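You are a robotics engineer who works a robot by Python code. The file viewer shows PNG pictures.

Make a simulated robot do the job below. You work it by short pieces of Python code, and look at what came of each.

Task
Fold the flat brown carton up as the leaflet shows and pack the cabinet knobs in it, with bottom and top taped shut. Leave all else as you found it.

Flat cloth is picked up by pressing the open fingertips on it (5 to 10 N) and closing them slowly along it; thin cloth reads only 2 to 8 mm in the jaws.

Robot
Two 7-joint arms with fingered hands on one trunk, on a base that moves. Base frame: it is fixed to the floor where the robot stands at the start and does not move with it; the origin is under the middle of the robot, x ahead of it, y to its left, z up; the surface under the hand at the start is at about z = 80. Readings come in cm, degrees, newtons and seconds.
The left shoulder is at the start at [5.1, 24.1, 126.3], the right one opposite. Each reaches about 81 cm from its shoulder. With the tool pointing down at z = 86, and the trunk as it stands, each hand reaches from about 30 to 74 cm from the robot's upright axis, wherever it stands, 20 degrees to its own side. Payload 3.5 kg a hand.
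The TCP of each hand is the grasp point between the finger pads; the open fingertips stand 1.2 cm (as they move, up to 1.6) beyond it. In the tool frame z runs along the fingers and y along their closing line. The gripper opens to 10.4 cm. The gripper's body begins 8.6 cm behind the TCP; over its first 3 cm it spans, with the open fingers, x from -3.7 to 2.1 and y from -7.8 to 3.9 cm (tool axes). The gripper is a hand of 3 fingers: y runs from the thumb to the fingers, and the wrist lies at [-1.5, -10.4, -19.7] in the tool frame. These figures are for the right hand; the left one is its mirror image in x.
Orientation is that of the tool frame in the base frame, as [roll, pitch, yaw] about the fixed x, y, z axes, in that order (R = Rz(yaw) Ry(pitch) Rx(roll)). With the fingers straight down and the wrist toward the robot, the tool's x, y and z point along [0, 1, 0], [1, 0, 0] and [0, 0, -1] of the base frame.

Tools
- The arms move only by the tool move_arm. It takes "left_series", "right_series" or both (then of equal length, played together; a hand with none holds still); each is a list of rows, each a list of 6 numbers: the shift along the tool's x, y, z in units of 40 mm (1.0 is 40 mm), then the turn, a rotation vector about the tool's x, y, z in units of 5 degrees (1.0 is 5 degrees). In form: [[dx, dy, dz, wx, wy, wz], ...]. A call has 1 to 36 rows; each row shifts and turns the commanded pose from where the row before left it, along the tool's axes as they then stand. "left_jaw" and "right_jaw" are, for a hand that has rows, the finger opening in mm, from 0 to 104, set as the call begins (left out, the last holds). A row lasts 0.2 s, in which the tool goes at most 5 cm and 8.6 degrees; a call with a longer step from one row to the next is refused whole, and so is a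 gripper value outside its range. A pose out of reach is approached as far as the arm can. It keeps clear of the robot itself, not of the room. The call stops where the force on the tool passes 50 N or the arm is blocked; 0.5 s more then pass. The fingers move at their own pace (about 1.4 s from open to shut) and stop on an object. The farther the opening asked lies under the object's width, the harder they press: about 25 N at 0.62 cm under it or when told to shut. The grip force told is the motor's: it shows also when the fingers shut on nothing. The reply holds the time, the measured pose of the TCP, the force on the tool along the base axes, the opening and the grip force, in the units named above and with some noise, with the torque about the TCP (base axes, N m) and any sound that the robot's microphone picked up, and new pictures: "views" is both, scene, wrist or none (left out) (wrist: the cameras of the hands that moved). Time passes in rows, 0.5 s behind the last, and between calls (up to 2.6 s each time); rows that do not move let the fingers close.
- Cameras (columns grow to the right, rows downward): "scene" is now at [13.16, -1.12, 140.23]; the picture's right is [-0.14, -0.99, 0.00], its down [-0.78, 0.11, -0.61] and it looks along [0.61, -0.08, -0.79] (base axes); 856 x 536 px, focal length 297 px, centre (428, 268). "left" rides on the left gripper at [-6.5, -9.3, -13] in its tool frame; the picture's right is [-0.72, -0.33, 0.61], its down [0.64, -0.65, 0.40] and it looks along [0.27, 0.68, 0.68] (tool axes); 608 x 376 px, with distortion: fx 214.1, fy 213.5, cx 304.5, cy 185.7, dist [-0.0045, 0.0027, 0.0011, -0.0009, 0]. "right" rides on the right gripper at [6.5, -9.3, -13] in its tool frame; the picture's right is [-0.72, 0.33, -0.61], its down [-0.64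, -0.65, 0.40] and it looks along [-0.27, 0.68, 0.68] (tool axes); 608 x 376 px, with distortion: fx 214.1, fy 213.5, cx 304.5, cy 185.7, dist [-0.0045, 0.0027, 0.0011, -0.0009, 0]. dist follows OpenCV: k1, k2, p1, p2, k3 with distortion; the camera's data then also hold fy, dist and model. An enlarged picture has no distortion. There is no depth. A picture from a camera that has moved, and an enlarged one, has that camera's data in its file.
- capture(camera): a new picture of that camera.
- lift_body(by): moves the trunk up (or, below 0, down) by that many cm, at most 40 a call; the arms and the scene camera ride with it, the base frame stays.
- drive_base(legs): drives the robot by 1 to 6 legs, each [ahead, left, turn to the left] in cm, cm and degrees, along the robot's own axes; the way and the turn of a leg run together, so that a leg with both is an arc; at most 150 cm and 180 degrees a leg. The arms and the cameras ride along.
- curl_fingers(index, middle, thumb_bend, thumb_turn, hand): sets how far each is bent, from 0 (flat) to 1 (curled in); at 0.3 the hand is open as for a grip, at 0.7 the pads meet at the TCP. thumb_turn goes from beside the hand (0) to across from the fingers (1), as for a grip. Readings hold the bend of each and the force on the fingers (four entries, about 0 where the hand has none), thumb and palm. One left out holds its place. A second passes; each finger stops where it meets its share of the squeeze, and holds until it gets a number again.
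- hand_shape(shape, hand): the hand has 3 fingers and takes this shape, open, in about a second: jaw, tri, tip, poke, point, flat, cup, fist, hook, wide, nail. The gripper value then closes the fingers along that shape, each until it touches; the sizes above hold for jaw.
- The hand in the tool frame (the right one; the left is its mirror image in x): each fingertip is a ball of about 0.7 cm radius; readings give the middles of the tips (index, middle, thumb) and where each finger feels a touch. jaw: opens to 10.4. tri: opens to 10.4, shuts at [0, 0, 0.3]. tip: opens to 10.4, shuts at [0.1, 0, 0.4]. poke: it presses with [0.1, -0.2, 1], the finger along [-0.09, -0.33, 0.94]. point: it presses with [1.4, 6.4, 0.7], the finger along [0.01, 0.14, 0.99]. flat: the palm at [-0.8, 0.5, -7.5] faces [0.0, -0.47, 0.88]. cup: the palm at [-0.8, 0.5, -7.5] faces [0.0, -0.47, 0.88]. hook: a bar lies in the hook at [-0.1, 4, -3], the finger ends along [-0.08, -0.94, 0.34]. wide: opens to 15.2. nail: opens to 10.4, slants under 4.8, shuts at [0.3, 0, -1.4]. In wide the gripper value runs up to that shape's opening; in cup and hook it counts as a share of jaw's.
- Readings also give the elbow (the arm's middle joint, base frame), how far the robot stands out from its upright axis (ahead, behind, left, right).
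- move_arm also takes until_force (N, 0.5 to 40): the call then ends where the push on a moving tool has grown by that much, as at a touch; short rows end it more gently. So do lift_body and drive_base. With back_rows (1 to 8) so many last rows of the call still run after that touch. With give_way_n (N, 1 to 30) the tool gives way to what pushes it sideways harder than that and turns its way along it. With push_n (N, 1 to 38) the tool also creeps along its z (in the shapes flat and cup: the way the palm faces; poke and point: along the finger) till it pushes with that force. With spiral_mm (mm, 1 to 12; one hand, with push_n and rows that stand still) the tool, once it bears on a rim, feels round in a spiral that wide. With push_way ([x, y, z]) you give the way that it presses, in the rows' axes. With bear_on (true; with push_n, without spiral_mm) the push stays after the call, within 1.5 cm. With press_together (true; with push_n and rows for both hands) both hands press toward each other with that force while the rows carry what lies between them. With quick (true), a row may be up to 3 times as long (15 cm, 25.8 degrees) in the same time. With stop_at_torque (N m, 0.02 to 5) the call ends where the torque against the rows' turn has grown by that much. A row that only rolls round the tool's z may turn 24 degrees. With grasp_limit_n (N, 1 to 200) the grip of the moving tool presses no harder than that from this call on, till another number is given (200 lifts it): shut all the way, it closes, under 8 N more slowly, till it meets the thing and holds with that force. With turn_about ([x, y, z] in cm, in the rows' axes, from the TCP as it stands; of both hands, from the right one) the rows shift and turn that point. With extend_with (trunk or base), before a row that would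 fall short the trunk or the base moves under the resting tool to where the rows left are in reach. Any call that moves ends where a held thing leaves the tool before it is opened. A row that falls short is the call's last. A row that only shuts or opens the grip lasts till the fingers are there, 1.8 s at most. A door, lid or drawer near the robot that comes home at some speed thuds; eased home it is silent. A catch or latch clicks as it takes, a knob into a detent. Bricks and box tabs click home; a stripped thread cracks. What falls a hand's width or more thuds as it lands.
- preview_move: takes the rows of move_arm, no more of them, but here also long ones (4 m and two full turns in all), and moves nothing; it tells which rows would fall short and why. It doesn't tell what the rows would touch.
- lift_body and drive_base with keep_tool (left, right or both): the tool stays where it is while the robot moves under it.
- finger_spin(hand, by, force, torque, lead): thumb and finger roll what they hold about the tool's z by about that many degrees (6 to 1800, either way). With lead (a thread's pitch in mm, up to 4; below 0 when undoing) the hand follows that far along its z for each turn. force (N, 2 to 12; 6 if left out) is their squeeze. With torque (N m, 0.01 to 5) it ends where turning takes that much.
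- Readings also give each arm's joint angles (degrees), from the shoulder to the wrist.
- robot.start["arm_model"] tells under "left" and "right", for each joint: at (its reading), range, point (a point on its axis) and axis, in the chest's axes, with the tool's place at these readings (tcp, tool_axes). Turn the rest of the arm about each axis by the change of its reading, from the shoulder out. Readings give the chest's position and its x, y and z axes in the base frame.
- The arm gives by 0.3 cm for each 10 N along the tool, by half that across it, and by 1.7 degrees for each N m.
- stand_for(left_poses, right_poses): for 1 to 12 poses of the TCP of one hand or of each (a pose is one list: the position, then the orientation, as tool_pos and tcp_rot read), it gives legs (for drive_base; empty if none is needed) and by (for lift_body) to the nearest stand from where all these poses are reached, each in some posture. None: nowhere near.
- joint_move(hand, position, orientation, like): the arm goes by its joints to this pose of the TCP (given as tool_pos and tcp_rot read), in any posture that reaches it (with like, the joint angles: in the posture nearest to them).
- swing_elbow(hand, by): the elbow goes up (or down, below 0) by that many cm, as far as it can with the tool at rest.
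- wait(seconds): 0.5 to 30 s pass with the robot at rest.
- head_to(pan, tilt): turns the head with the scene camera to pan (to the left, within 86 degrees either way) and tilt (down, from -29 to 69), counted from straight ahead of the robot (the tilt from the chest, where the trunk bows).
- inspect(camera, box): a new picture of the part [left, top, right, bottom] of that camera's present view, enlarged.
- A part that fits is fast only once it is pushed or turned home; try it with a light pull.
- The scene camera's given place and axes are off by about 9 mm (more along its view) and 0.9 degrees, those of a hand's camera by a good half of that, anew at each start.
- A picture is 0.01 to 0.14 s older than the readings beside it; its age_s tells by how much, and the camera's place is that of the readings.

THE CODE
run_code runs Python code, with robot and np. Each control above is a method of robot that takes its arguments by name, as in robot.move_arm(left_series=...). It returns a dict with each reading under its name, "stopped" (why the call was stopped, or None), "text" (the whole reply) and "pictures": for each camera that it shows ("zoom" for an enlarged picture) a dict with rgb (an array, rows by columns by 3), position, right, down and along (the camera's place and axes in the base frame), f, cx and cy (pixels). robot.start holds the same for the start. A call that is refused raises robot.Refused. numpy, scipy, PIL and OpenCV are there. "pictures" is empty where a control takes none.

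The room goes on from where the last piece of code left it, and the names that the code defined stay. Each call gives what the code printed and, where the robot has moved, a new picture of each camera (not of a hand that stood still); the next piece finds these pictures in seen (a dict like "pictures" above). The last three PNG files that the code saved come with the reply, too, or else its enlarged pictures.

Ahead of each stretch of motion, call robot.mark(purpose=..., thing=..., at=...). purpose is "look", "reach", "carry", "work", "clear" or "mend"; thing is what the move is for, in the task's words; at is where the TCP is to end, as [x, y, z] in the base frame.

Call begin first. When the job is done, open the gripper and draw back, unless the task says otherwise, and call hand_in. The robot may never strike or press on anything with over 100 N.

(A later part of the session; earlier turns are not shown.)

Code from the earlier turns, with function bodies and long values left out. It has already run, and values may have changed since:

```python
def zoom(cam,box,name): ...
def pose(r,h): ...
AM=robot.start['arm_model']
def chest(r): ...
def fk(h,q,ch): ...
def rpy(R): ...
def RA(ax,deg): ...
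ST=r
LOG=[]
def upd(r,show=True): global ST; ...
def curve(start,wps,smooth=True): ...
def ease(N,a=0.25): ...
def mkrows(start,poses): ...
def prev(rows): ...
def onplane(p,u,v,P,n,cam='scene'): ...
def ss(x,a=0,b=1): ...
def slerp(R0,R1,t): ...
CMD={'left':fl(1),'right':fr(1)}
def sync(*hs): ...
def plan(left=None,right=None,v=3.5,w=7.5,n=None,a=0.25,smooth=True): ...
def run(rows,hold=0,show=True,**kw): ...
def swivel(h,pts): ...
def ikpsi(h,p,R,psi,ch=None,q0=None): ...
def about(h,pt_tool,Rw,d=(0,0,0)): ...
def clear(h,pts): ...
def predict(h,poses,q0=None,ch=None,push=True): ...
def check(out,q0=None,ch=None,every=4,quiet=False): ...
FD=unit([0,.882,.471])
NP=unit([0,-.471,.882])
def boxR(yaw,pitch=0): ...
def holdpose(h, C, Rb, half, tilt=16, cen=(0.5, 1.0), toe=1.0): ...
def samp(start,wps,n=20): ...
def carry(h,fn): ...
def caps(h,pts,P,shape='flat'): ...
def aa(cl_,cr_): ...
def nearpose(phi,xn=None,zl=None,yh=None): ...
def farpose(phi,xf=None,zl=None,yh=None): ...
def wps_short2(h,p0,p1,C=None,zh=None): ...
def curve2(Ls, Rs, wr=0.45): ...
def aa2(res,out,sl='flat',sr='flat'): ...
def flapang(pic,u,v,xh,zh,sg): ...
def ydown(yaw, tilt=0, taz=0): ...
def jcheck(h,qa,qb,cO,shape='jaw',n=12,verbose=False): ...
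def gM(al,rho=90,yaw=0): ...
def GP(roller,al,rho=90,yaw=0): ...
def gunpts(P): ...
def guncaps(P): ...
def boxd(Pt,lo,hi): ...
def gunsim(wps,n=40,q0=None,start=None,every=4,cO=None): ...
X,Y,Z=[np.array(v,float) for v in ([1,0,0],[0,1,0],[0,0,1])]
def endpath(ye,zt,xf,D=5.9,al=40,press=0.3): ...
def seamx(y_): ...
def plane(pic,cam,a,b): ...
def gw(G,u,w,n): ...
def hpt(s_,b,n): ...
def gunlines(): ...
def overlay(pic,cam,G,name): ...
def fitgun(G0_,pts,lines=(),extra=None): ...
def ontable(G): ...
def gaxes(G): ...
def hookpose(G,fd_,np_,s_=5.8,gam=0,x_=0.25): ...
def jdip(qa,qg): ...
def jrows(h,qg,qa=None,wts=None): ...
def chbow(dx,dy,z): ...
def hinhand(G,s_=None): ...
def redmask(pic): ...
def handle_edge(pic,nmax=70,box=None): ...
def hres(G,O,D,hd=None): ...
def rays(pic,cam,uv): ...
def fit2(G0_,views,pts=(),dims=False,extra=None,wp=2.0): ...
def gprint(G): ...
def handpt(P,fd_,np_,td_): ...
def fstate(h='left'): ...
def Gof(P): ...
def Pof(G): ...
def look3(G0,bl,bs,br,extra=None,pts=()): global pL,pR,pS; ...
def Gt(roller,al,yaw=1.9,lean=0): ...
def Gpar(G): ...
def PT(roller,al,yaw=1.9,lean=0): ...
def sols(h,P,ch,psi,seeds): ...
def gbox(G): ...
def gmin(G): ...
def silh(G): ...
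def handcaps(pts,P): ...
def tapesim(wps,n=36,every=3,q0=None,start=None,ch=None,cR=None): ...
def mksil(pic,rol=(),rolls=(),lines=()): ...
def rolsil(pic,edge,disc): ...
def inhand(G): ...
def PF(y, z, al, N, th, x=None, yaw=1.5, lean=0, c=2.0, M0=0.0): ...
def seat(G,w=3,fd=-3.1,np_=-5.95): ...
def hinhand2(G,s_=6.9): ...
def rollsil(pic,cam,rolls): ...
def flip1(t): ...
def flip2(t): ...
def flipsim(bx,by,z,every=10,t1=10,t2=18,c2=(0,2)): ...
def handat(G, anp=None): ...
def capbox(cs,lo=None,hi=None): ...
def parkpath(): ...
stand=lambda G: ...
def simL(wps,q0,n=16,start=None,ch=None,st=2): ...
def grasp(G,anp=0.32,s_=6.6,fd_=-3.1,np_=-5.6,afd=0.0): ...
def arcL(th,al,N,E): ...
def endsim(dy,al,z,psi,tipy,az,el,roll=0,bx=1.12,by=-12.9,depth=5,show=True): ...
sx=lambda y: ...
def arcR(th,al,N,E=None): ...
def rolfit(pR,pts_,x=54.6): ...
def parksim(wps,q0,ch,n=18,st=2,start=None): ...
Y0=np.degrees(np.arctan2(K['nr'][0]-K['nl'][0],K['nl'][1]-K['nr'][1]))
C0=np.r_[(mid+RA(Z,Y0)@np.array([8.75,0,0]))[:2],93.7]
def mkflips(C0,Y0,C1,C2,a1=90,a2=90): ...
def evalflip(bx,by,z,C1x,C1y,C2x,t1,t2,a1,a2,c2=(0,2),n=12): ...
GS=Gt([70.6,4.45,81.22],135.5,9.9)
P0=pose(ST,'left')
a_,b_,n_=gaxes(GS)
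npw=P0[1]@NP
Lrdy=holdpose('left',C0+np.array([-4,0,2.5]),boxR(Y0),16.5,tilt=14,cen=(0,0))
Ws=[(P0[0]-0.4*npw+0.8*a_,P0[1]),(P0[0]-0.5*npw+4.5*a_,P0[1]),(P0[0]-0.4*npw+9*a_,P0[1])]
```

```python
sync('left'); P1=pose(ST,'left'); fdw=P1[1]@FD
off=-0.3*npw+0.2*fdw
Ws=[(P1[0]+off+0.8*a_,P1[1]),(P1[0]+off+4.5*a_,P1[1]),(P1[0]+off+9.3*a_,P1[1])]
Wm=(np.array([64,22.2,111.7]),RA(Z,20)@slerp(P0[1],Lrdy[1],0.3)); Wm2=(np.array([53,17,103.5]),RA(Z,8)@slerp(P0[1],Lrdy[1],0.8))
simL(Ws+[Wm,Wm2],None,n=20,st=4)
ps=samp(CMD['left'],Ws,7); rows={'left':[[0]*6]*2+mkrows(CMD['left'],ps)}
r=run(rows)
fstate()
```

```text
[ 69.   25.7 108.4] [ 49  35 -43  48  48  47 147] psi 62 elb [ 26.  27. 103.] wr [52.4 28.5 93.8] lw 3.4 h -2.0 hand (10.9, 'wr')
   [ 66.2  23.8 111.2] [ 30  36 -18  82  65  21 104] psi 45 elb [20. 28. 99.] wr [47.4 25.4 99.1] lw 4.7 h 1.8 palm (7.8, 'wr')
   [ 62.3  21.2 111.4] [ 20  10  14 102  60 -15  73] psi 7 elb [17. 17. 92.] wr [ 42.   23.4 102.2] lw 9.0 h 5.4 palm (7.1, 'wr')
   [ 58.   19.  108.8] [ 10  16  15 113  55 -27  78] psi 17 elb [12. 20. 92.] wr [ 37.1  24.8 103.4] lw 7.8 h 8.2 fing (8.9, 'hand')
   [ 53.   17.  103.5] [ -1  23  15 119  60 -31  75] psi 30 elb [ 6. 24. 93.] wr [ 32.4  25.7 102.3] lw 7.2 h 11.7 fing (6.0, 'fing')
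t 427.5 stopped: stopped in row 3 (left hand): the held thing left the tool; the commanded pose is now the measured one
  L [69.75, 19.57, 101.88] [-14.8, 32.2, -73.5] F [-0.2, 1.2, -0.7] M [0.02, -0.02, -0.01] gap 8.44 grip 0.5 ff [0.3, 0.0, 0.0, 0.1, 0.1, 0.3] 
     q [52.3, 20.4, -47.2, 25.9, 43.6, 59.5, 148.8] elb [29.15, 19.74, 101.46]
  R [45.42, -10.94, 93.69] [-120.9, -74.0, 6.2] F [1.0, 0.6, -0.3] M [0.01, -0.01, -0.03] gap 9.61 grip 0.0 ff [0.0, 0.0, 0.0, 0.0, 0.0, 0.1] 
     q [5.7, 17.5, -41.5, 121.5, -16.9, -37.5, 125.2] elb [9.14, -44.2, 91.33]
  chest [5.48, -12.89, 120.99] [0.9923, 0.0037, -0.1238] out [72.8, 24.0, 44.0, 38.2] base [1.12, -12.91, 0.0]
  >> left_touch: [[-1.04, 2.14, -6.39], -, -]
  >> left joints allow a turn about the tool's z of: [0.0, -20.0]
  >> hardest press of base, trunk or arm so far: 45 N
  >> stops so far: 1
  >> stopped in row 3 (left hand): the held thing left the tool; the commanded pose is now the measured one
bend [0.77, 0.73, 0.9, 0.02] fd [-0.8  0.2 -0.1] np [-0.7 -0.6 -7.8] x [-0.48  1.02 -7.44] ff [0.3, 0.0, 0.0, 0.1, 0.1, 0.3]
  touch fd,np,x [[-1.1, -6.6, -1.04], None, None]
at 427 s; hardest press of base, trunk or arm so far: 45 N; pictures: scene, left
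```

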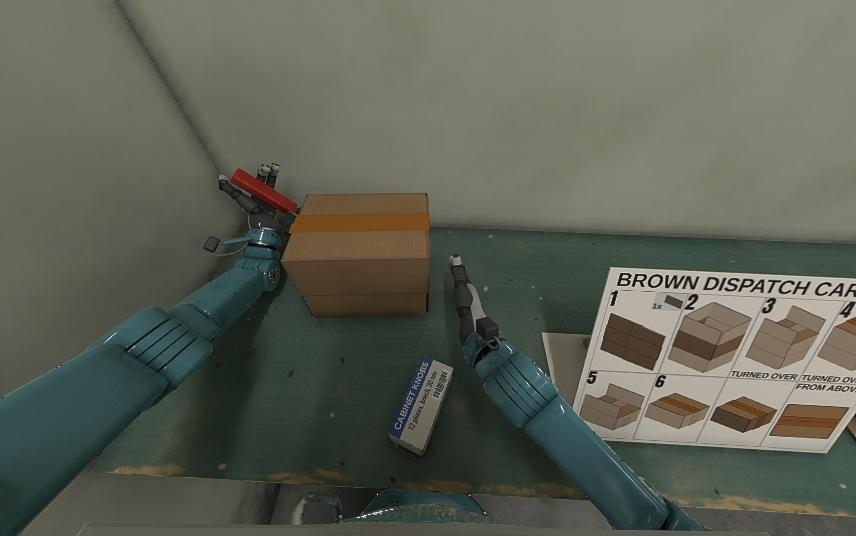

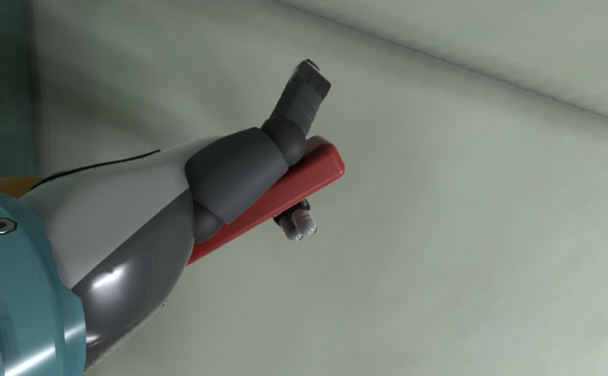

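```python
sync('left')
Ws=[(P1[0]+off+0.3*a_,P1[1]),(P1[0]+off+4.5*a_,P1[1]),(P1[0]+off+9.3*a_,P1[1])]
ps=[Ws[0]]+samp(Ws[0],Ws[1:],5)
f_=curve(Ws[-1],[Wm,Wm2]); ps+=[f_(t) for t in ease(13,0.3)]
rows={'left':mkrows(CMD['left'],ps)}; A=np.array(rows['left']); print(np.linalg.norm(A[:,:3],axis=1).max()*4,np.linalg.norm(A[:,3:],axis=1).max()*5)
r=run(rows)
pS=zoom('scene',[190,140,330,260],'zs.png'); overlay(pS,'scene',GS,'zs.png')
```

```text
2.62036975038266 6.504013705573115
t 428.5 stopped: stopped in row 3 (left hand): the held thing left the tool; the commanded pose is now the measured one
  L [69.86, 19.89, 102.15] [-14.8, 32.2, -73.4] F [-0.2, -1.0, -0.3] M [0.0, -0.02, 0.01] gap 8.83 grip 0.1 ff [0.0, 0.1, 0.0, 0.0, 0.0, 0.0] 
     q [52.5, 20.8, -47.0, 26.0, 43.4, 59.2, 149.3] elb [29.43, 20.22, 102.24]
  R [45.43, -10.98, 93.68] [-120.9, -74.0, 6.2] F [-0.4, 0.4, 0.0] M [0.01, 0.0, -0.02] gap 9.61 grip 0.1 ff [0.1, 0.0, 0.0, 0.1, 0.1, 0.1] 
     q [5.7, 17.5, -41.4, 121.5, -16.9, -37.5, 125.2] elb [9.14, -44.2, 91.33]
  chest [5.39, -12.97, 121.07] [0.9923, 0.0036, -0.1239] out [73.1, 24.0, 44.4, 38.2] base [1.12, -12.92, 0.0]
  >> left joints allow a turn about the tool's z of: [0.0, -20.0]
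  >> hardest press of base, trunk or arm so far: 45 N
  >> stops so far: 1
  >> stopped in row 3 (left hand): the held thing left the tool; the commanded pose is now the measured one
at 428 s; hardest press of base, trunk or arm so far: 45 N; pictures: scene, left, zs.png
```

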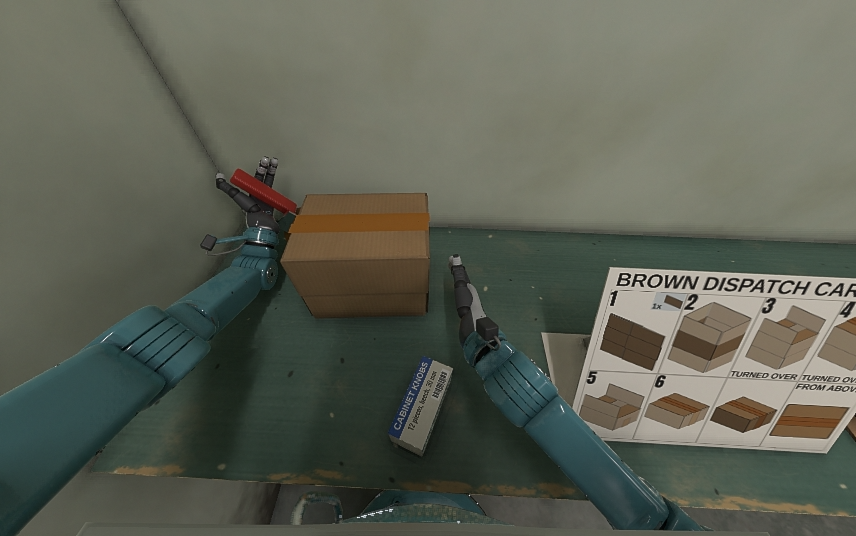

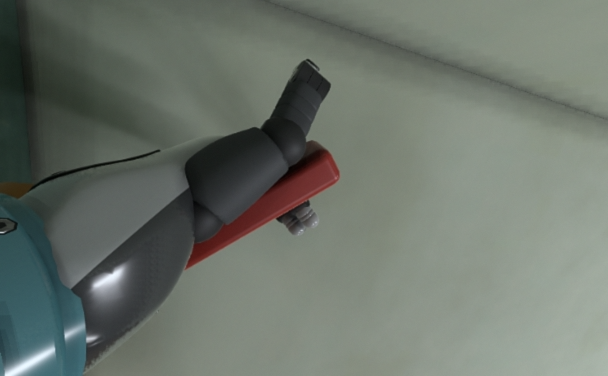

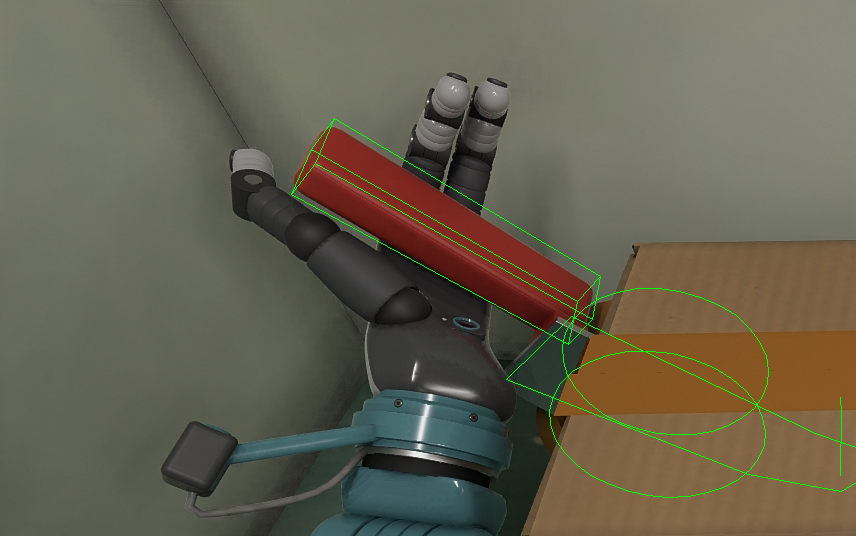

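```python
sync('left')
ps=samp(CMD['left'],Ws[1:],5)
f_=curve(Ws[-1],[Wm,Wm2]); ps+=[f_(t) for t in ease(13,0.3)]
rows={'left':mkrows(CMD['left'],ps)}
r=run(rows)
pS=zoom('scene',[190,140,330,260],'zs.png'); overlay(pS,'scene',GS,'zs.png')
```

```text
t 432.7 stopped: None
  L [52.85, 17.15, 103.46] [-65.3, 75.5, -117.2] F [-0.7, 0.3, 0.0] M [0.0, -0.01, 0.01] gap 8.81 grip 0.1 ff [0.1, 0.1, 0.0, 0.1, 0.0, 0.0] 
     q [-1.8, 24.2, 15.2, 119.1, 60.7, -30.9, 74.5] elb [6.03, 24.2, 93.39]
  R [45.42, -10.95, 93.69] [-120.9, -74.0, 6.2] F [0.6, -0.2, 1.0] M [-0.02, 0.02, 0.01] gap 9.61 grip 0.0 ff [0.1, 0.1, 0.1, 0.0, 0.0, 0.1] 
     q [5.7, 17.5, -41.5, 121.4, -16.9, -37.5, 125.2] elb [9.14, -44.2, 91.33]
  chest [5.37, -12.95, 121.09] [0.9923, 0.0037, -0.1237] out [54.7, 24.0, 44.3, 38.2] base [1.12, -12.91, 0.0]
  >> left joints allow a turn about the tool's z of: [10.0, -170.0]
  >> hardest press of base, trunk or arm so far: 45 N
  >> stops so far: 1
at 433 s; hardest press of base, trunk or arm so far: 45 N; pictures: scene, left, zs.png
```

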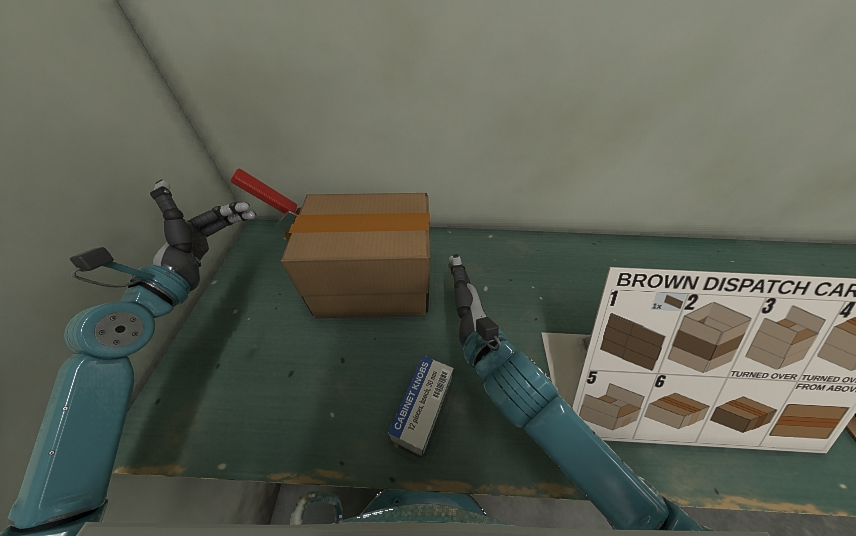

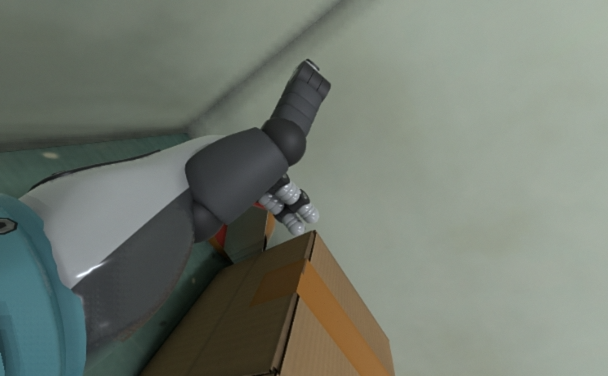

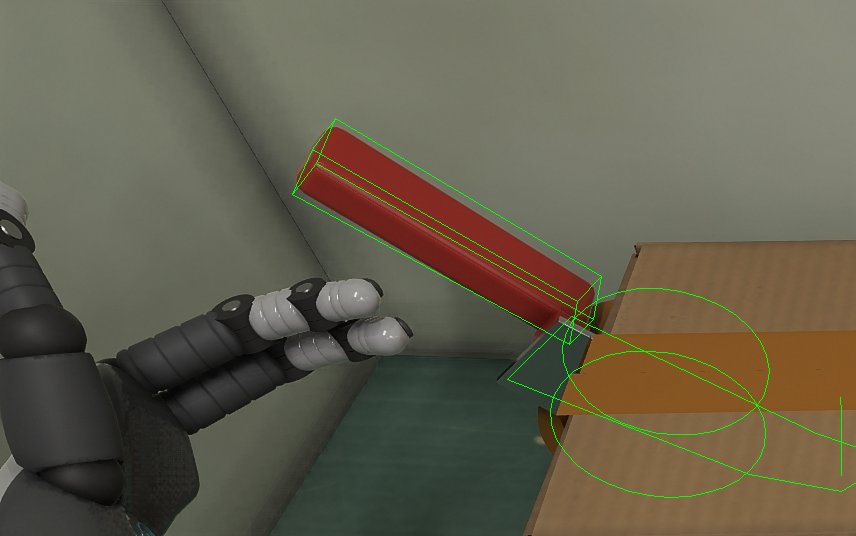

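```python
pT=zoom('left',[200,215,400,376],'zl.png')
robot.mark(purpose='reach',thing='carton',at=[48,7,93])
r=upd(robot.hand_shape(shape='flat',hand='left'),False)
r=upd(robot.lift_body(by=7.0)); sync()
pC=zoom('scene',[270,200,460,340],'z.png')
```

```text
t 435.0 stopped: None
  L [52.91, 16.99, 110.54] [-64.8, 75.5, -116.7] F [0.1, 0.3, -0.3] M [0.02, 0.0, 0.0] gap 0.01 grip 0.1 ff [0.1, 0.0, 0.0, 0.0, 0.1, 0.0] 
     q [-0.8, 23.6, 13.8, 115.8, 60.1, -31.5, 73.7] elb [6.1, 23.51, 100.25]
  R [45.3, -11.0, 100.7] [-120.9, -74.0, 6.2] F [-0.1, 0.6, 0.1] M [-0.02, -0.01, 0.0] gap 9.61 grip 0.1 ff [0.0, 0.0, 0.1, 0.1, 0.0, 0.0] 
     q [-6.9, -3.1, -23.2, 118.6, 7.9, -35.3, 81.0] elb [2.57, -34.17, 97.76]
  chest [3.86, -13.01, 128.03] [0.9971, 0.0037, -0.076] out [59.8, 24.0, 44.3, 29.6] base [1.12, -12.91, 0.0]
  >> hardest press of base, trunk or arm so far: 45 N
  >> stops so far: 1
at 435 s; hardest press of base, trunk or arm so far: 45 N; pictures: scene, right, left, zl.png, z.png
```

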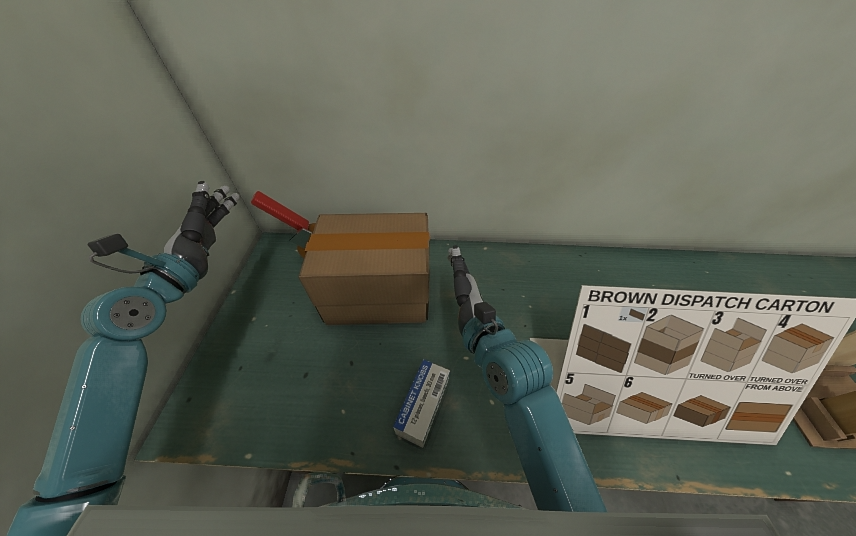

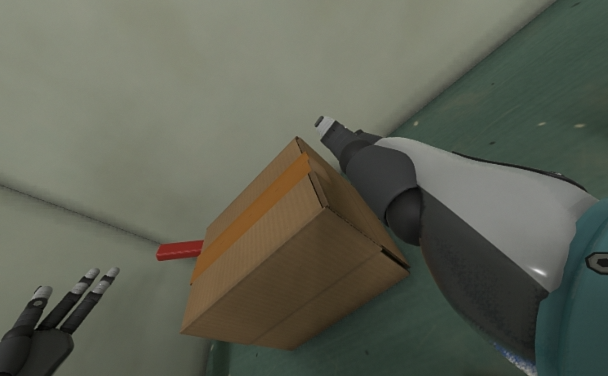

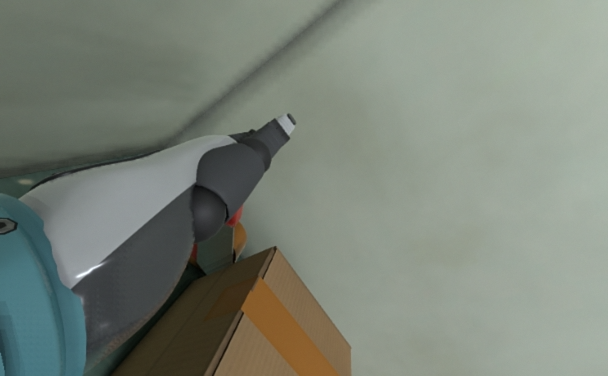

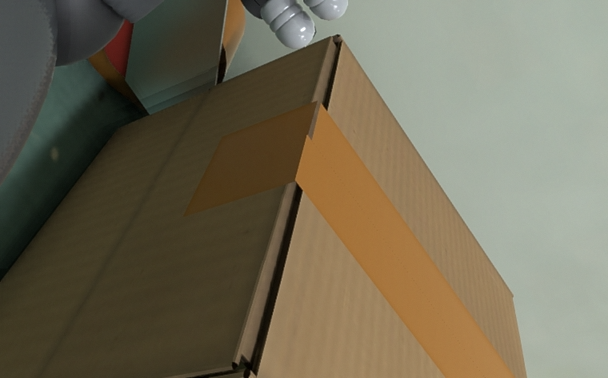

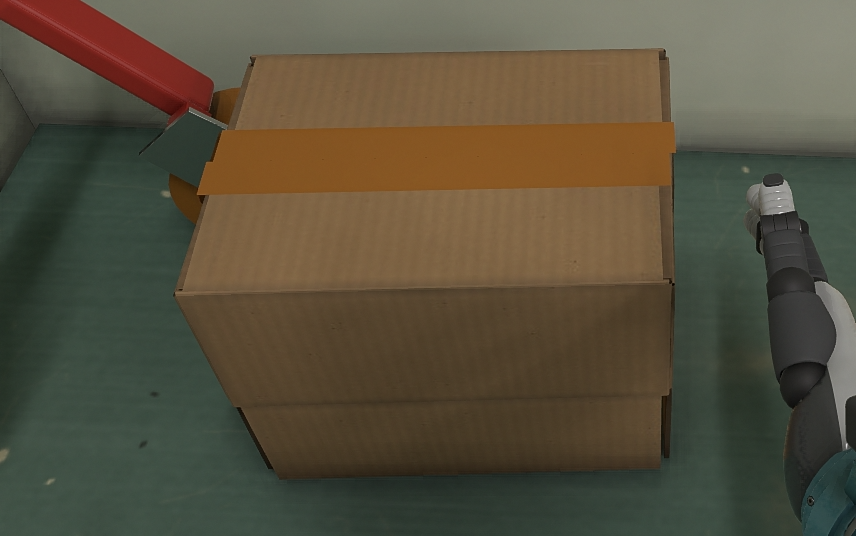

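```python
K={nm:onplane(pC,u,v,[0,0,z],Z) for nm,(u,v,z) in dict(nl=(175,294,98.5),nr=(674,282,98.5),fl=(250,58,98.5),fr=(669,53,98.5),bl=(278,479,80),br=(661,469,80)).items()}
for k,v in K.items(): print(k,np.round(v,2))
C0=np.r_[np.mean([K[k] for k in ('nl','nr','fl','fr')],axis=0)[:2],93.7]; d_=K['nl']+K['fl']-K['nr']-K['fr']; Y0=np.degrees(np.arctan2(-d_[0],d_[1])); print(C0,Y0,np.linalg.norm(d_)/2)
gcaps=[('handle',gw(GS,*hpt(0,0,2.8)),gw(GS,*hpt(12,0,2.8)),2.0),('plate',gw(GS,0,0,0),gw(GS,18,.3,0),.4),('plate2',gw(GS,6,5,0),gw(GS,18.7,5.9,0),.4),('plate3',gw(GS,18,.3,0),gw(GS,18.7,5.9,0),.4),('roll',gw(GS,11,5.05,3),gw(GS,11,5.05,3),5.9)]
KLO=np.array([22.8,-17.9,80]); KHI=np.array([37.2,-7.7,85.3])
def fullsim(t1,t2,C1,C2,a1=89,a2=85,c1=(0,0),c2=(0,2),verbose=False):
    f1,f2=mkflips(C0,Y0,np.array(C1,float),np.array(C2,float),a1,a2)
    for h in ('left','right'):
        segs=[samp(CMD[h],[holdpose(h,C0+np.array([-1,0,2.5]),boxR(Y0),15.5,tilt=t1+2,cen=c1),holdpose(h,*f1(0),13.2,tilt=t1,cen=c1)],12),[holdpose(h,*f1(t),11.8,tilt=t1,cen=c1) for t in np.linspace(0,1,20)],
              samp(holdpose(h,*f1(1),14,tilt=t1,cen=c1),[holdpose(h,*f2(0),14,tilt=t2,cen=c2)],12),[holdpose(h,*f2(t),11.8,tilt=t2,cen=c2) for t in np.linspace(0,1,20)]]
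        q=None
        for nm,ps in zip(('app','f1','re','f2'),segs):
            pr=predict(h,ps,q); q=pr[-1][0]; w={}
            for x in pr:
                for k,v in clear(h,x[3]).items(): w[k]=min(w.get(k,99),v)
            g=min(aa(caps(h,x[3],P),gcaps) for x,P in zip(pr,ps)); kb=min(capbox(caps(h,x[3],P),KLO,KHI) for x,P in zip(pr,ps))
            print(h[0],nm,np.round(q).astype(int),'psi',round(swivel(h,pr[-1][3])),{k[:4]:round(float(v),1) for k,v in w.items() if v<9},'gun %.1f %s'%g[:2],'knobs',kb,'min|q6| %.0f'%min(abs(x[0][5]) for x in pr),'ERR %.1f'%max(x[1] for x in pr))
fullsim(6,10,[51.5,1.5,88.8],[48,1.5,85])
```

```text
nl [47.08 11.49 98.5 ]
nr [ 48.46 -12.95  98.5 ]
fl [64.48 12.15 98.5 ]
fr [ 65.68 -12.41  98.5 ]
bl [46.9  11.11 80.  ]
br [ 48.14 -12.43  80.  ]
[56.42 -0.43 93.7 ] 3.0226020965294604 24.533767554066284
l app [ -6  15  -1  96 103 -21   2] psi 25 {'lwal': 7.4, 'benc': 7.2} gun 5.8 fing knobs (19.8, 'hand') min|q6| 13 ERR 0.0
l f1 [  38   20   -8   80   52 -112  107] psi 23 {'benc': 7.2} gun 6.1 fing knobs (18.5, 'hand') min|q6| 10 ERR 0.0
l re [-13  12  10  97 100 -34   3] psi 26 {'benc': 6.0} gun 7.9 fing knobs (21.7, 'hand') min|q6| 31 ERR 0.0
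l f2 [  34   23  -11   82   54 -107  106] psi 27 {'lwal': 8.9, 'benc': 6.0} gun 8.6 fing knobs (19.5, 'hand') min|q6| 24 ERR 0.0
r app [  5   0 -30  86 -23  -3 116] psi 0 {'leaf': 6.4, 'benc': 7.2} gun 20.7 fing knobs (4.3, 'hand') min|q6| 3 ERR 0.0
r f1 [ 61   6 -62  69  70 -79 143] psi 53 {'leaf': 3.6, 'benc': 7.2} gun 19.7 fing knobs (3.9, 'wr') min|q6| 2 ERR 0.0
r re [  0   4 -41  91 -74 -15 171] psi 1 {'leaf': 2.7, 'benc': 6.0} gun 20.9 fing knobs (1.9, 'hand') min|q6| 15 ERR 0.0
r f2 [ 61   9 -70  71  73 -72 144] psi 60 {'leaf': 2.9, 'benc': 6.0} gun 20.2 fing knobs (1.9, 'hand') min|q6| 15 ERR 0.0
at 435 s; hardest press of base, trunk or arm so far: 45 N; pictures: none, as the robot has not moved
```

```python
for t1 in (11,14):
    print('t1',t1); fullsim(t1,12,[50.8,2,88.8],[48,2,85],a1=87,a2=84)
```

```text
t1 11
l app [ -6  28 -12 101  84  -9  34] psi 41 {'lwal': 7.4} gun 5.9 fing knobs (20.1, 'hand') min|q6| 9 ERR 0.0
l f1 [  40   24  -13   79   57 -112  110] psi 28 {} gun 6.1 fing knobs (18.9, 'hand') min|q6| 9 ERR 0.0
l re [-15  17   7  99 101 -30   7] psi 34 {'lwal': 7.5, 'benc': 6.9} gun 8.7 fing knobs (22.2, 'hand') min|q6| 28 ERR 0.0
l f2 [  35   25  -14   80   57 -106  107] psi 30 {'lwal': 7.5, 'benc': 6.9} gun 9.2 thumb knobs (20.1, 'hand') min|q6| 21 ERR 0.0
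r app [  8   5 -36  91 -25 -13 126] psi 8 {'leaf': 6.7} gun 20.7 fing knobs (5.9, 'hand') min|q6| 13 ERR 0.0
r f1 [ 64   6 -66  67  76 -79 143] psi 57 {'leaf': 4.3} gun 19.7 fing knobs (5.8, 'hand') min|q6| 13 ERR 0.0
r re [  5  10 -50  93 -66 -25 171] psi 11 {'leaf': 3.2, 'benc': 6.9} gun 21.1 fing knobs (2.2, 'hand') min|q6| 25 ERR 0.0
r f2 [ 63   8 -72  69  76 -72 144] psi 62 {'leaf': 3.2, 'benc': 6.9} gun 20.3 fing knobs (2.2, 'hand') min|q6| 26 ERR 0.0
t1 14
l app [ -6  23  -7 103  68 -17  48] psi 35 {'lwal': 7.4} gun 5.9 fing knobs (20.3, 'hand') min|q6| 17 ERR 0.0
l f1 [  44   24  -16   74   60 -112  110] psi 30 {} gun 6.2 fing knobs (19.1, 'hand') min|q6| 18 ERR 0.0
l re [-15  20   4  99 104 -27   6] psi 38 {'lwal': 6.4, 'benc': 6.9} gun 8.6 fing knobs (22.2, 'hand') min|q6| 23 ERR 0.0
l f2 [  36   26  -16   80   59 -105  108] psi 33 {'lwal': 6.6, 'benc': 6.9} gun 9.2 thumb knobs (20.1, 'hand') min|q6| 15 ERR 0.0
r app [  9   7 -39  94 -21 -18 127] psi 13 {'leaf': 6.9} gun 20.7 fing knobs (6.8, 'hand') min|q6| 18 ERR 0.0
r f1 [ 66   4 -66  62  79 -80 141] psi 58 {'leaf': 4.4} gun 19.7 fing knobs (6.8, 'hand') min|q6| 19 ERR 0.0
r re [  5  10 -50  93 -66 -25 171] psi 11 {'leaf': 3.2, 'benc': 6.9} gun 21.1 fing knobs (2.2, 'hand') min|q6| 25 ERR 0.0
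r f2 [ 63   8 -72  69  76 -72 144] psi 62 {'leaf': 3.2, 'benc': 6.9} gun 20.3 fing knobs (2.2, 'hand') min|q6| 26 ERR 0.0
at 435 s; hardest press of base, trunk or arm so far: 45 N; pictures: none, as the robot has not moved
```

```python
C1=np.array([51.0,2,88.8]); C2=np.array([48.5,2,85.0]); T1=13; T2_=13
f1,f2=mkflips(C0,Y0,C1,C2,87,84)
W={h:[holdpose(h,C0+np.array([-1,0,2.5]),boxR(Y0),15.5,tilt=T1+2,cen=(0,0)),holdpose(h,*f1(0),12.9,tilt=T1,cen=(0,0))] for h in ('left','right')}
F=curve2(W['left'],W['right']); rows,out=plan(left=F['left'],right=F['right'],v=3.2); res=check(out,quiet=True)
BLO=np.array([47,-12.9,80]); BHI=np.array([65.5,12.1,98.7])
print([capbox(caps('left',x[3],P)) for x,P in zip(res['left'],out['left'])][-7:])
fin={h:[holdpose(h,*f1(0),x,tilt=T1,cen=(0,0)) for x in (12.5,12.15,11.9,11.8)] for h in W}
rows={h:rows[h]+mkrows(out[h][-1],fin[h]) for h in W}
r=run(rows,hold=2)
```

```text
left min clearance {'lwall': 7.2, 'leaf': 48.3, 'bwall': 40.5, 'bench': 10.2} max err 0.0 0.0
right min clearance {'lwall': 54.3, 'leaf': 6.9, 'bwall': 37.2, 'bench': 10.2} max err 0.0 0.0
arm-arm 27.6
[(8.8, 'hand'), (7.0, 'hand'), (5.2, 'hand'), (3.5, 'fing'), (1.7, 'fing'), (-0.2, 'fing'), (-1.1, 'fing')]
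t 438.4 stopped: None
  L [49.56, 5.55, 93.78] [-115.7, 76.7, -175.0] F [-1.6, 6.9, 0.1] M [-0.15, -0.08, 0.0] gap 0.01 grip 0.1 ff [0.0, 0.2, 0.0, 0.0, 6.4, 0.0] 
     q [-6.1, 21.1, -7.2, 103.0, 65.5, -16.2, 48.3] elb [3.24, 21.72, 99.28]
  R [50.39, -7.04, 93.81] [-116.9, -76.8, 2.5] F [0.0, -6.8, -0.3] M [0.06, 0.03, -0.18] gap 9.61 grip 0.0 ff [1.3, 1.5, 0.1, 0.0, 3.8, 0.1] 
     q [4.6, -2.4, -29.0, 91.6, -2.3, -14.7, 96.2] elb [8.13, -34.05, 97.98]
  chest [3.82, -13.01, 128.02] [0.9971, 0.0037, -0.0757] out [58.8, 24.0, 40.9, 29.9] base [1.12, -12.91, 0.0]
  >> left_mean force: [-1.11, 6.55, -0.63]
  >> left_touch: [-, -, [-2.26, 0.56, -6.53]]
  >> right_mean force: [1.17, -6.31, -0.04]
  >> right_touch: [[1.19, 9.44, -1.97], [-1.1, 10.39, -1.58], [2.33, 0.5, -6.43]]
  >> left joints allow a turn about the tool's z of: [0.0, -170.0]
  >> right joints allow a turn about the tool's z of: [20.0, -110.0]
  >> hardest press of base, trunk or arm so far: 45 N
  >> stops so far: 1
at 438 s; hardest press of base, trunk or arm so far: 45 N; pictures: scene, right, left
```

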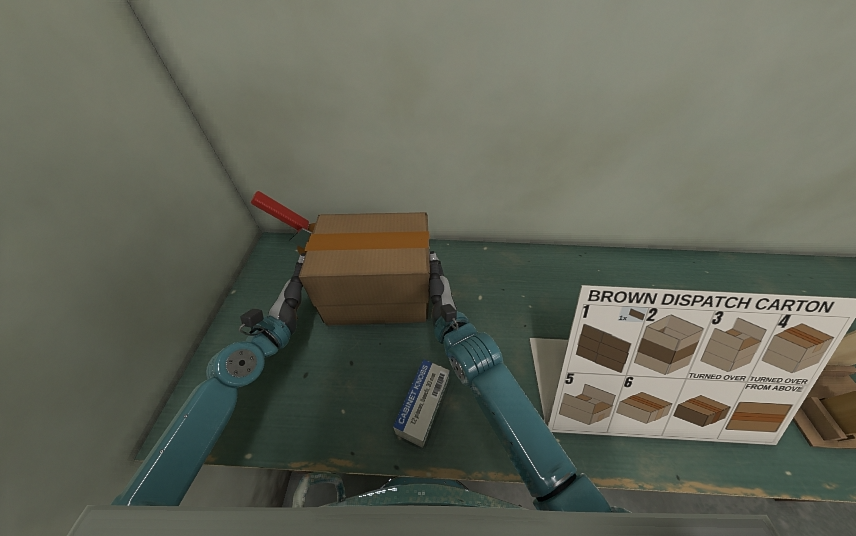

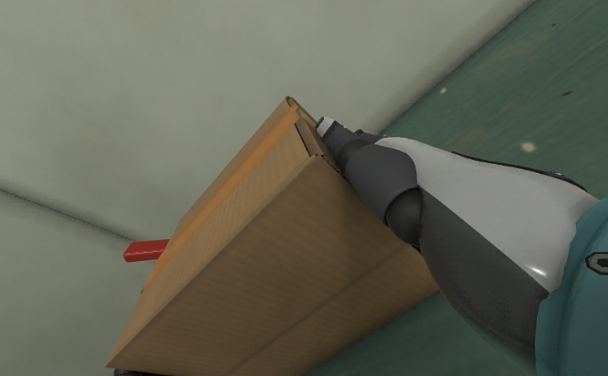

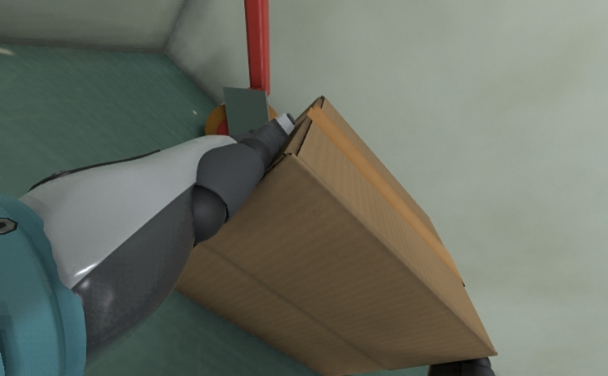

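```python
PL_=about('left',[-2.26,0.56,-6.53],RA(Z,-2.2)); PR_=about('right',[2.33,0.5,-6.43],RA(Z,0.8))
rows0={'left':mkrows(CMD['left'],[PL_]),'right':mkrows(CMD['right'],[PR_])}
keep=dict(CMD); CMD['left']=PL_; CMD['right']=PR_
rows,out=plan(left=carry('left',f1),right=carry('right',f1),v=2.5,w=5.0,a=0.15); res=check(out,every=5); print(len(rows['left']))
CMD.update(keep)
rows={h:rows0[h]+rows[h] for h in rows}
o=prev(rows)
```

```text
l 4 [49.3  5.1 94.8] [ -6  24  -8 105  68 -17  48] psi 35 elb [  3.6  22.9 100.1] wr [31.  17.6 97.4] 
l 9 [48.   5.7 97. ] [ -8  20   0 114  54 -34  64] psi 28 elb [ 2.5 21.2 99.5] wr [ 30.2  18.4 101.8] 
l 14 [ 46.6   6.8 100.7] [ -1  23   5 125  47 -65  88] psi 27 elb [  5.8  22.9 100. ] wr [ 31.5  19.8 110.8] 
l 19 [ 46.9   7.6 102.3] [ 17  29   1 118  55 -94 106] psi 29 elb [ 14.1  25.6 102.6] wr [ 37.3  21.  117.5] 
l 24 [ 49.    7.8 100.5] [  33   27   -7   97   61 -109  112] psi 28 elb [ 21.3  24.7 105.7] wr [ 46.1  21.3 118.1] 
l 29 [50.6  7.8 98. ] [  43   24  -13   78   61 -113  111] psi 28 elb [ 25.1  23.  107.9] wr [ 51.9  21.3 115.8] 
l 34 [50.7  7.8 96.4] [  43   24  -14   74   60 -112  109] psi 28 elb [ 25.2  22.7 107.8] wr [ 52.4  21.3 114.2] 
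l 37 [50.7  7.8 96.3] [  43   24  -14   74   60 -112  109] psi 28 elb [ 25.2  22.7 107.8] wr [ 52.4  21.3 114. ] 
left min clearance {'lwall': 7.3, 'leaf': 47.8, 'bwall': 19.5, 'bench': 10.2} max err 0.0 0.0
r 4 [50.1 -6.6 94.8] [  8   3 -36  94 -15 -18 116] psi 6 elb [ 10.1 -36.9  97.9] wr [ 32.8 -20.6  97.4] 
r 9 [48.7 -6.  97. ] [ 15  11 -48 103 -18 -35 134] psi 21 elb [ 13.6 -40.8  98.8] wr [ 31.8 -19.8 101.8] 
r 14 [ 47.2  -4.9 100.6] [ 26  11 -51 113   3 -66 135] psi 26 elb [ 18.7 -40.4 100.6] wr [ 32.6 -18.5 110.9] 
r 19 [ 47.2  -4.1 102.2] [ 45  10 -54 107  32 -83 148] psi 39 elb [ 26.7 -40.2 106.1] wr [ 37.9 -17.3 117.6] 
r 24 [ 49.1  -3.9 100.4] [ 60  10 -61  87  62 -81 151] psi 52 elb [ 31.6 -40.  112.1] wr [ 46.2 -16.9 118.3] 
r 29 [50.6 -3.9 97.9] [ 71   8 -74  67  86 -75 145] psi 67 elb [ 33.9 -38.4 116.5] wr [ 51.9 -16.9 116. ] 
r 34 [50.7 -3.9 96.3] [ 71   7 -77  63  89 -72 142] psi 70 elb [ 34.  -37.9 116.6] wr [ 52.4 -16.9 114.4] 
r 37 [50.7 -3.9 96.1] [ 71   7 -77  63  89 -72 142] psi 70 elb [ 34.  -37.8 116.5] wr [ 52.4 -16.9 114.2] 
right min clearance {'lwall': 48.9, 'leaf': 4.5, 'bwall': 17.8, 'bench': 10.2} max err 0.0 0.0
arm-arm 26.2
38
every row is in reach
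left fingertips at the last pose, as now bent (base frame): [[50.6, 14.4, 88.6], [48.2, 14.3, 88.0], [54.3, 14.6, 92.5]]
right fingertips at the last pose, as now bent (base frame): [[50.7, -10.4, 88.6], [48.3, -10.4, 87.9], [54.3, -10.7, 92.5]]
at 438 s; hardest press of base, trunk or arm so far: 45 N; pictures: scene
```

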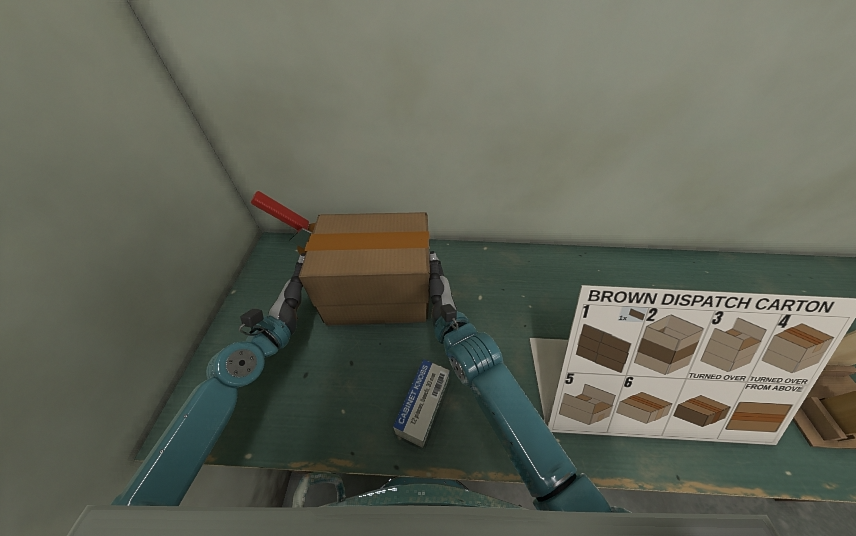

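```python
keep=dict(CMD); CMD['left']=PL_; CMD['right']=PR_
rows,out=plan(left=carry('left',f1),right=carry('right',f1),n=32,a=0.15)
CMD.update(keep); rows={h:rows0[h]+rows[h] for h in rows}
robot.mark(purpose='carry',thing='carton',at=[float(x) for x in np.round(out['left'][-1][0],1)])
r=run(rows)
```

```text
t 445.5 stopped: None
  L [50.79, 8.51, 96.14] [-115.8, -10.1, -180.0] F [-0.5, 7.2, -0.7] M [0.36, 0.01, -0.01] gap 0.01 grip 0.0 ff [4.1, 1.2, 0.0, 0.1, 2.0, 0.1] 
     q [47.3, 32.7, -29.3, 73.3, 73.5, -102.9, 112.9] elb [25.24, 26.1, 110.48]
  R [50.9, -4.31, 95.99] [-117.5, 9.9, -0.2] F [0.3, -7.0, -0.6] M [-0.34, -0.02, 0.0] gap 0.0 grip 0.1 ff [1.3, 3.2, 0.0, 0.1, 2.4, 0.0] 
     q [56.6, -0.9, -46.8, 62.1, 60.7, -90.4, 136.8] elb [30.81, -34.39, 111.09]
  chest [3.82, -13.01, 128.03] [0.9971, 0.0037, -0.0756] out [61.1, 24.0, 46.5, 30.5] base [1.12, -12.91, 0.0]
  >> left_touch: [[-1.12, 9.42, -2.01], [1.09, 10.42, -1.53], [-2.72, 2.62, -6.1]]
  >> right_touch: [[1.21, 9.35, -2.03], [-1.05, 10.37, -1.45], [2.74, 0.64, -6.36]]
  >> left joints allow a turn about the tool's z of: [160.0, -40.0]
  >> right joints allow a turn about the tool's z of: [30.0, -180.0]
  >> hardest press of base, trunk or arm so far: 45 N
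  >> stops so far: 1
at 445 s; hardest press of base, trunk or arm so far: 45 N; pictures: scene, right, left
```

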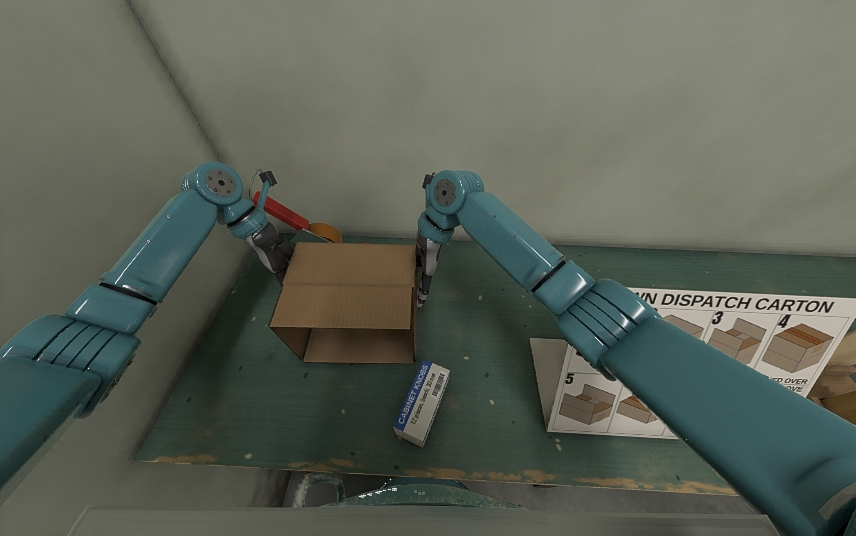

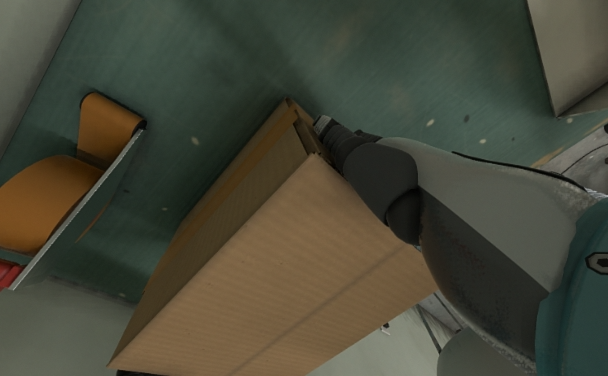

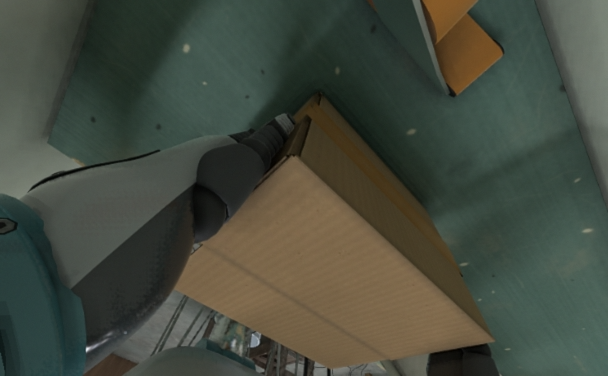

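```python
pGL=zoom('left',[340,0,540,124],'zl.png'); pGR=zoom('right',[0,70,200,310],'zr.png')
def regr(h):
    s=1 if h=='left' else -1
    def g(t):
        k=ss(t,0.0,0.22); a=87*(1-ss(t,0.14,1.0))
        Cc=f1(1)[0]+np.array([0,0,-0.45])*ss(t,0,0.08); Cc=Cc+(C1+np.array([0,0,0])-Cc)*ss(t,0.14,1)
        P=holdpose(h,Cc,boxR(0,a),11.8+2.5*ss(t,0.05,0.24),tilt=T1,cen=(0.5*ss(t,.14,1),2*ss(t,.14,1)),toe=2.5)
        P0_=CMD[h]; Pz=holdpose(h,f1(1)[0],boxR(0,87),11.8,tilt=T1,cen=(0,0),toe=2.5)
        return (P[0]+(P0_[0]-Pz[0])*(1-k),slerp(P0_[1]@Pz[1].T,np.eye(3),k)@P[1])
    return g
rows,out=plan(left=regr('left'),right=regr('right'),v=3,w=7.5,a=0.05); res=check(out,every=4); print(len(rows['left']))
print([capbox(caps('right',x[3],P),KLO,KHI) for x,P in zip(res['right'],out['right'])][-5:])
```

```text
l 3 [50.7 10.  95.7] [  46   35  -28   73   74 -102  110] psi 46 elb [ 24.6  27.1 110.5] wr [ 52.2  23.3 113.7] 
l 7 [49.3 10.6 95.4] [ 32  42 -22  91  72 -89 109] psi 50 elb [ 19.   30.3 108.6] wr [ 45.9  23.9 113.1] 
l 11 [47.1 10.6 94.1] [  6  46 -12 110  62 -58 100] psi 56 elb [  9.1  32.4 106.7] wr [ 35.8  23.9 108.2] 
l 15 [45.4 10.6 92.2] [-10  44 -11 108  68 -19  71] psi 63 elb [  2.7  31.5 105.8] wr [28.9 23.9 99.4] 
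l 19 [44.8 10.6 91. ] [-14  26   0  98 109 -24   7] psi 45 elb [  0.1  24.3 101.2] wr [27.  23.9 93.6] 
l 20 [44.8 10.6 90.9] [-14  25   1  98 110 -25   6] psi 45 elb [  0.1  24.  101.1] wr [27.  23.9 93.5] 
left min clearance {'lwall': -0.1, 'leaf': 53.0, 'bwall': 19.5, 'bench': 7.3} max err 0.0 0.0
r 3 [50.7 -6.  95.7] [ 60   7 -58  67  73 -83 140] psi 50 elb [ 31.7 -38.3 112.1] wr [ 52.2 -19.3 113.7] 
r 7 [49.3 -6.6 95.4] [ 59  17 -68  87  64 -70 149] psi 60 elb [ 30.6 -43.3 111.5] wr [ 45.9 -19.9 113.1] 
r 11 [47.1 -6.6 94.1] [ 49  23 -76 106  24 -59 163] psi 60 elb [ 26.7 -46.4 107.9] wr [ 35.8 -19.9 108.2] 
r 15 [45.4 -6.6 92.2] [ 31  23 -75 104 -25 -48 171] psi 47 elb [ 19.6 -46.1 102.4] wr [ 28.9 -19.9  99.4] 
r 19 [44.8 -6.6 91. ] [ 10  14 -54  94 -59 -27 171] psi 20 elb [ 10.3 -41.8  98.3] wr [ 27.  -19.9  93.6] 
r 20 [44.8 -6.6 90.9] [  9  13 -53  94 -60 -26 171] psi 18 elb [  9.9 -41.6  98.2] wr [ 27.  -19.9  93.5] 
right min clearance {'lwall': 48.9, 'leaf': 2.7, 'bwall': 17.8, 'bench': 7.3} max err 0.0 0.0
arm-arm 26.3
21
[(4.5, 'hand'), (3.7, 'hand'), (3.1, 'hand'), (2.7, 'hand'), (2.6, 'hand')]
at 445 s; hardest press of base, trunk or arm so far: 45 N; pictures: zl.png, zr.png
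```

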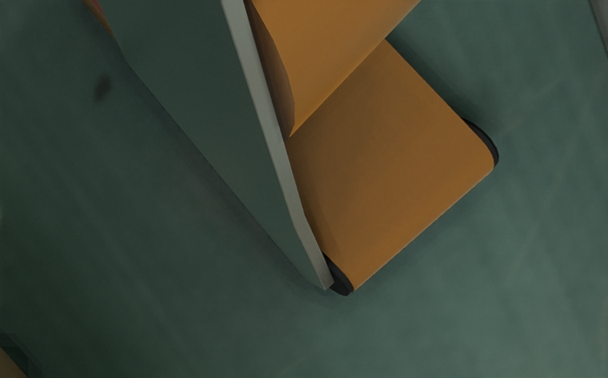

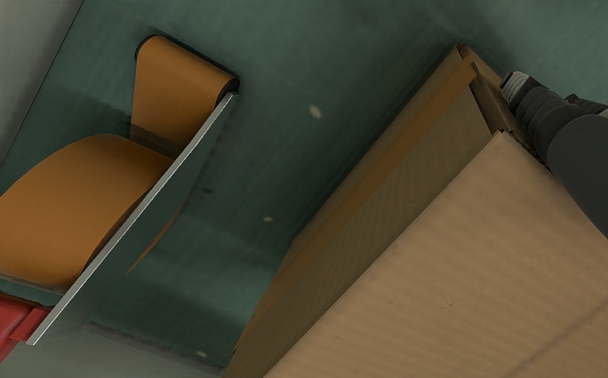

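```python
def regr(h,toe_mid=2.5,ex=0,dx=0,dz=0):
    def g(t):
        k=ss(t,0.0,0.22); a=87*(1-ss(t,0.14,1.0)); b=ss(t,0.1,0.4)*(1-ss(t,0.7,1))
        Cc=f1(1)[0]+np.array([0,0,-0.45])*ss(t,0,0.08); Cc=Cc+(C1+np.array([0,0,0])-Cc)*ss(t,0.14,1)+np.array([dx,0,dz])*b
        P=holdpose(h,Cc,boxR(0,a),11.8+2.2*ss(t,0.05,0.24)+ex*b,tilt=T1,cen=(0.5*ss(t,.14,1),2*ss(t,.14,1)),toe=2.5+(toe_mid-2.5)*b)
        P0_=CMD[h]; Pz=holdpose(h,f1(1)[0],boxR(0,87),11.8,tilt=T1,cen=(0,0),toe=2.5)
        return (P[0]+(P0_[0]-Pz[0])*(1-k),slerp(P0_[1]@Pz[1].T,np.eye(3),k)@P[1])
    return g
for kw in (dict(toe_mid=-6,ex=1.0),dict(toe_mid=-10,ex=2),dict(toe_mid=-6,ex=1,dx=4),dict(toe_mid=-6,ex=1,dz=-2),dict(toe_mid=10,ex=0)):
    rows,out=plan(left=regr('left',**kw),n=22,a=0.05); pr=predict('left',out['left'])
    print(kw,'maxelb y %.1f'%max(x[3][3][1] for x in pr),'lw %.1f'%min(clear('left',x[3])['lwall'] for x in pr),np.round(pr[-1][0]).astype(int),round(swivel('left',pr[-1][3])))
for psi in (30,35):
    q0=ikpsi('left',*CMD['left'],psi)[0]
    rows,out=plan(left=regr('left'),n=22,a=0.05); pr=predict('left',out['left'],q0)
    print(psi,np.round(q0),np.round(fk('left',q0,chest(ST))[2][3],1),'maxelb y %.1f'%max(x[3][3][1] for x in pr),'lw %.1f'%min(clear('left',x[3])['lwall'] for x in pr),np.round(pr[-1][0]).astype(int))
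print(AM['left']['range'])
```

```text
{'toe_mid': -6, 'ex': 1.0} maxelb y 32.9 lw 0.3 [ -7  48 -27  98  29  12 105] 77
{'toe_mid': -10, 'ex': 2} maxelb y 33.2 lw 0.0 [ -8  46 -23  98  16  11 117] 74
{'toe_mid': -6, 'ex': 1, 'dx': 4} maxelb y 33.0 lw 0.4 [ -6  49 -28  98  34  13 101] 78
{'toe_mid': -6, 'ex': 1, 'dz': -2} maxelb y 32.8 lw 0.7 [ -7  49 -27  98  30  13 104] 77
{'toe_mid': 10, 'ex': 0} maxelb y 31.7 lw 1.4 [-13  18   7  98  99 -32  11] 34
30 [  43.   25.  -15.   74.   62. -111.  109.] [ 25.2  23.1 108. ] maxelb y 26.8 lw 6.3 [-13  18   7  98  99 -32  11]
35 [  44.   28.  -20.   74.   66. -108.  111.] [ 25.1  24.2 108.7] maxelb y 28.7 lw 4.4 [-13  22   3  98 104 -28   9]
[[-66.0, 170.0], [-23.0, 147.0], [-147.0, 147.0], [2.0, 144.0], [-164.0, 164.0], [-115.0, 115.0], [-172.0, 172.0]]
at 445 s; hardest press of base, trunk or arm so far: 45 N; pictures: none, as the robot has not moved
```

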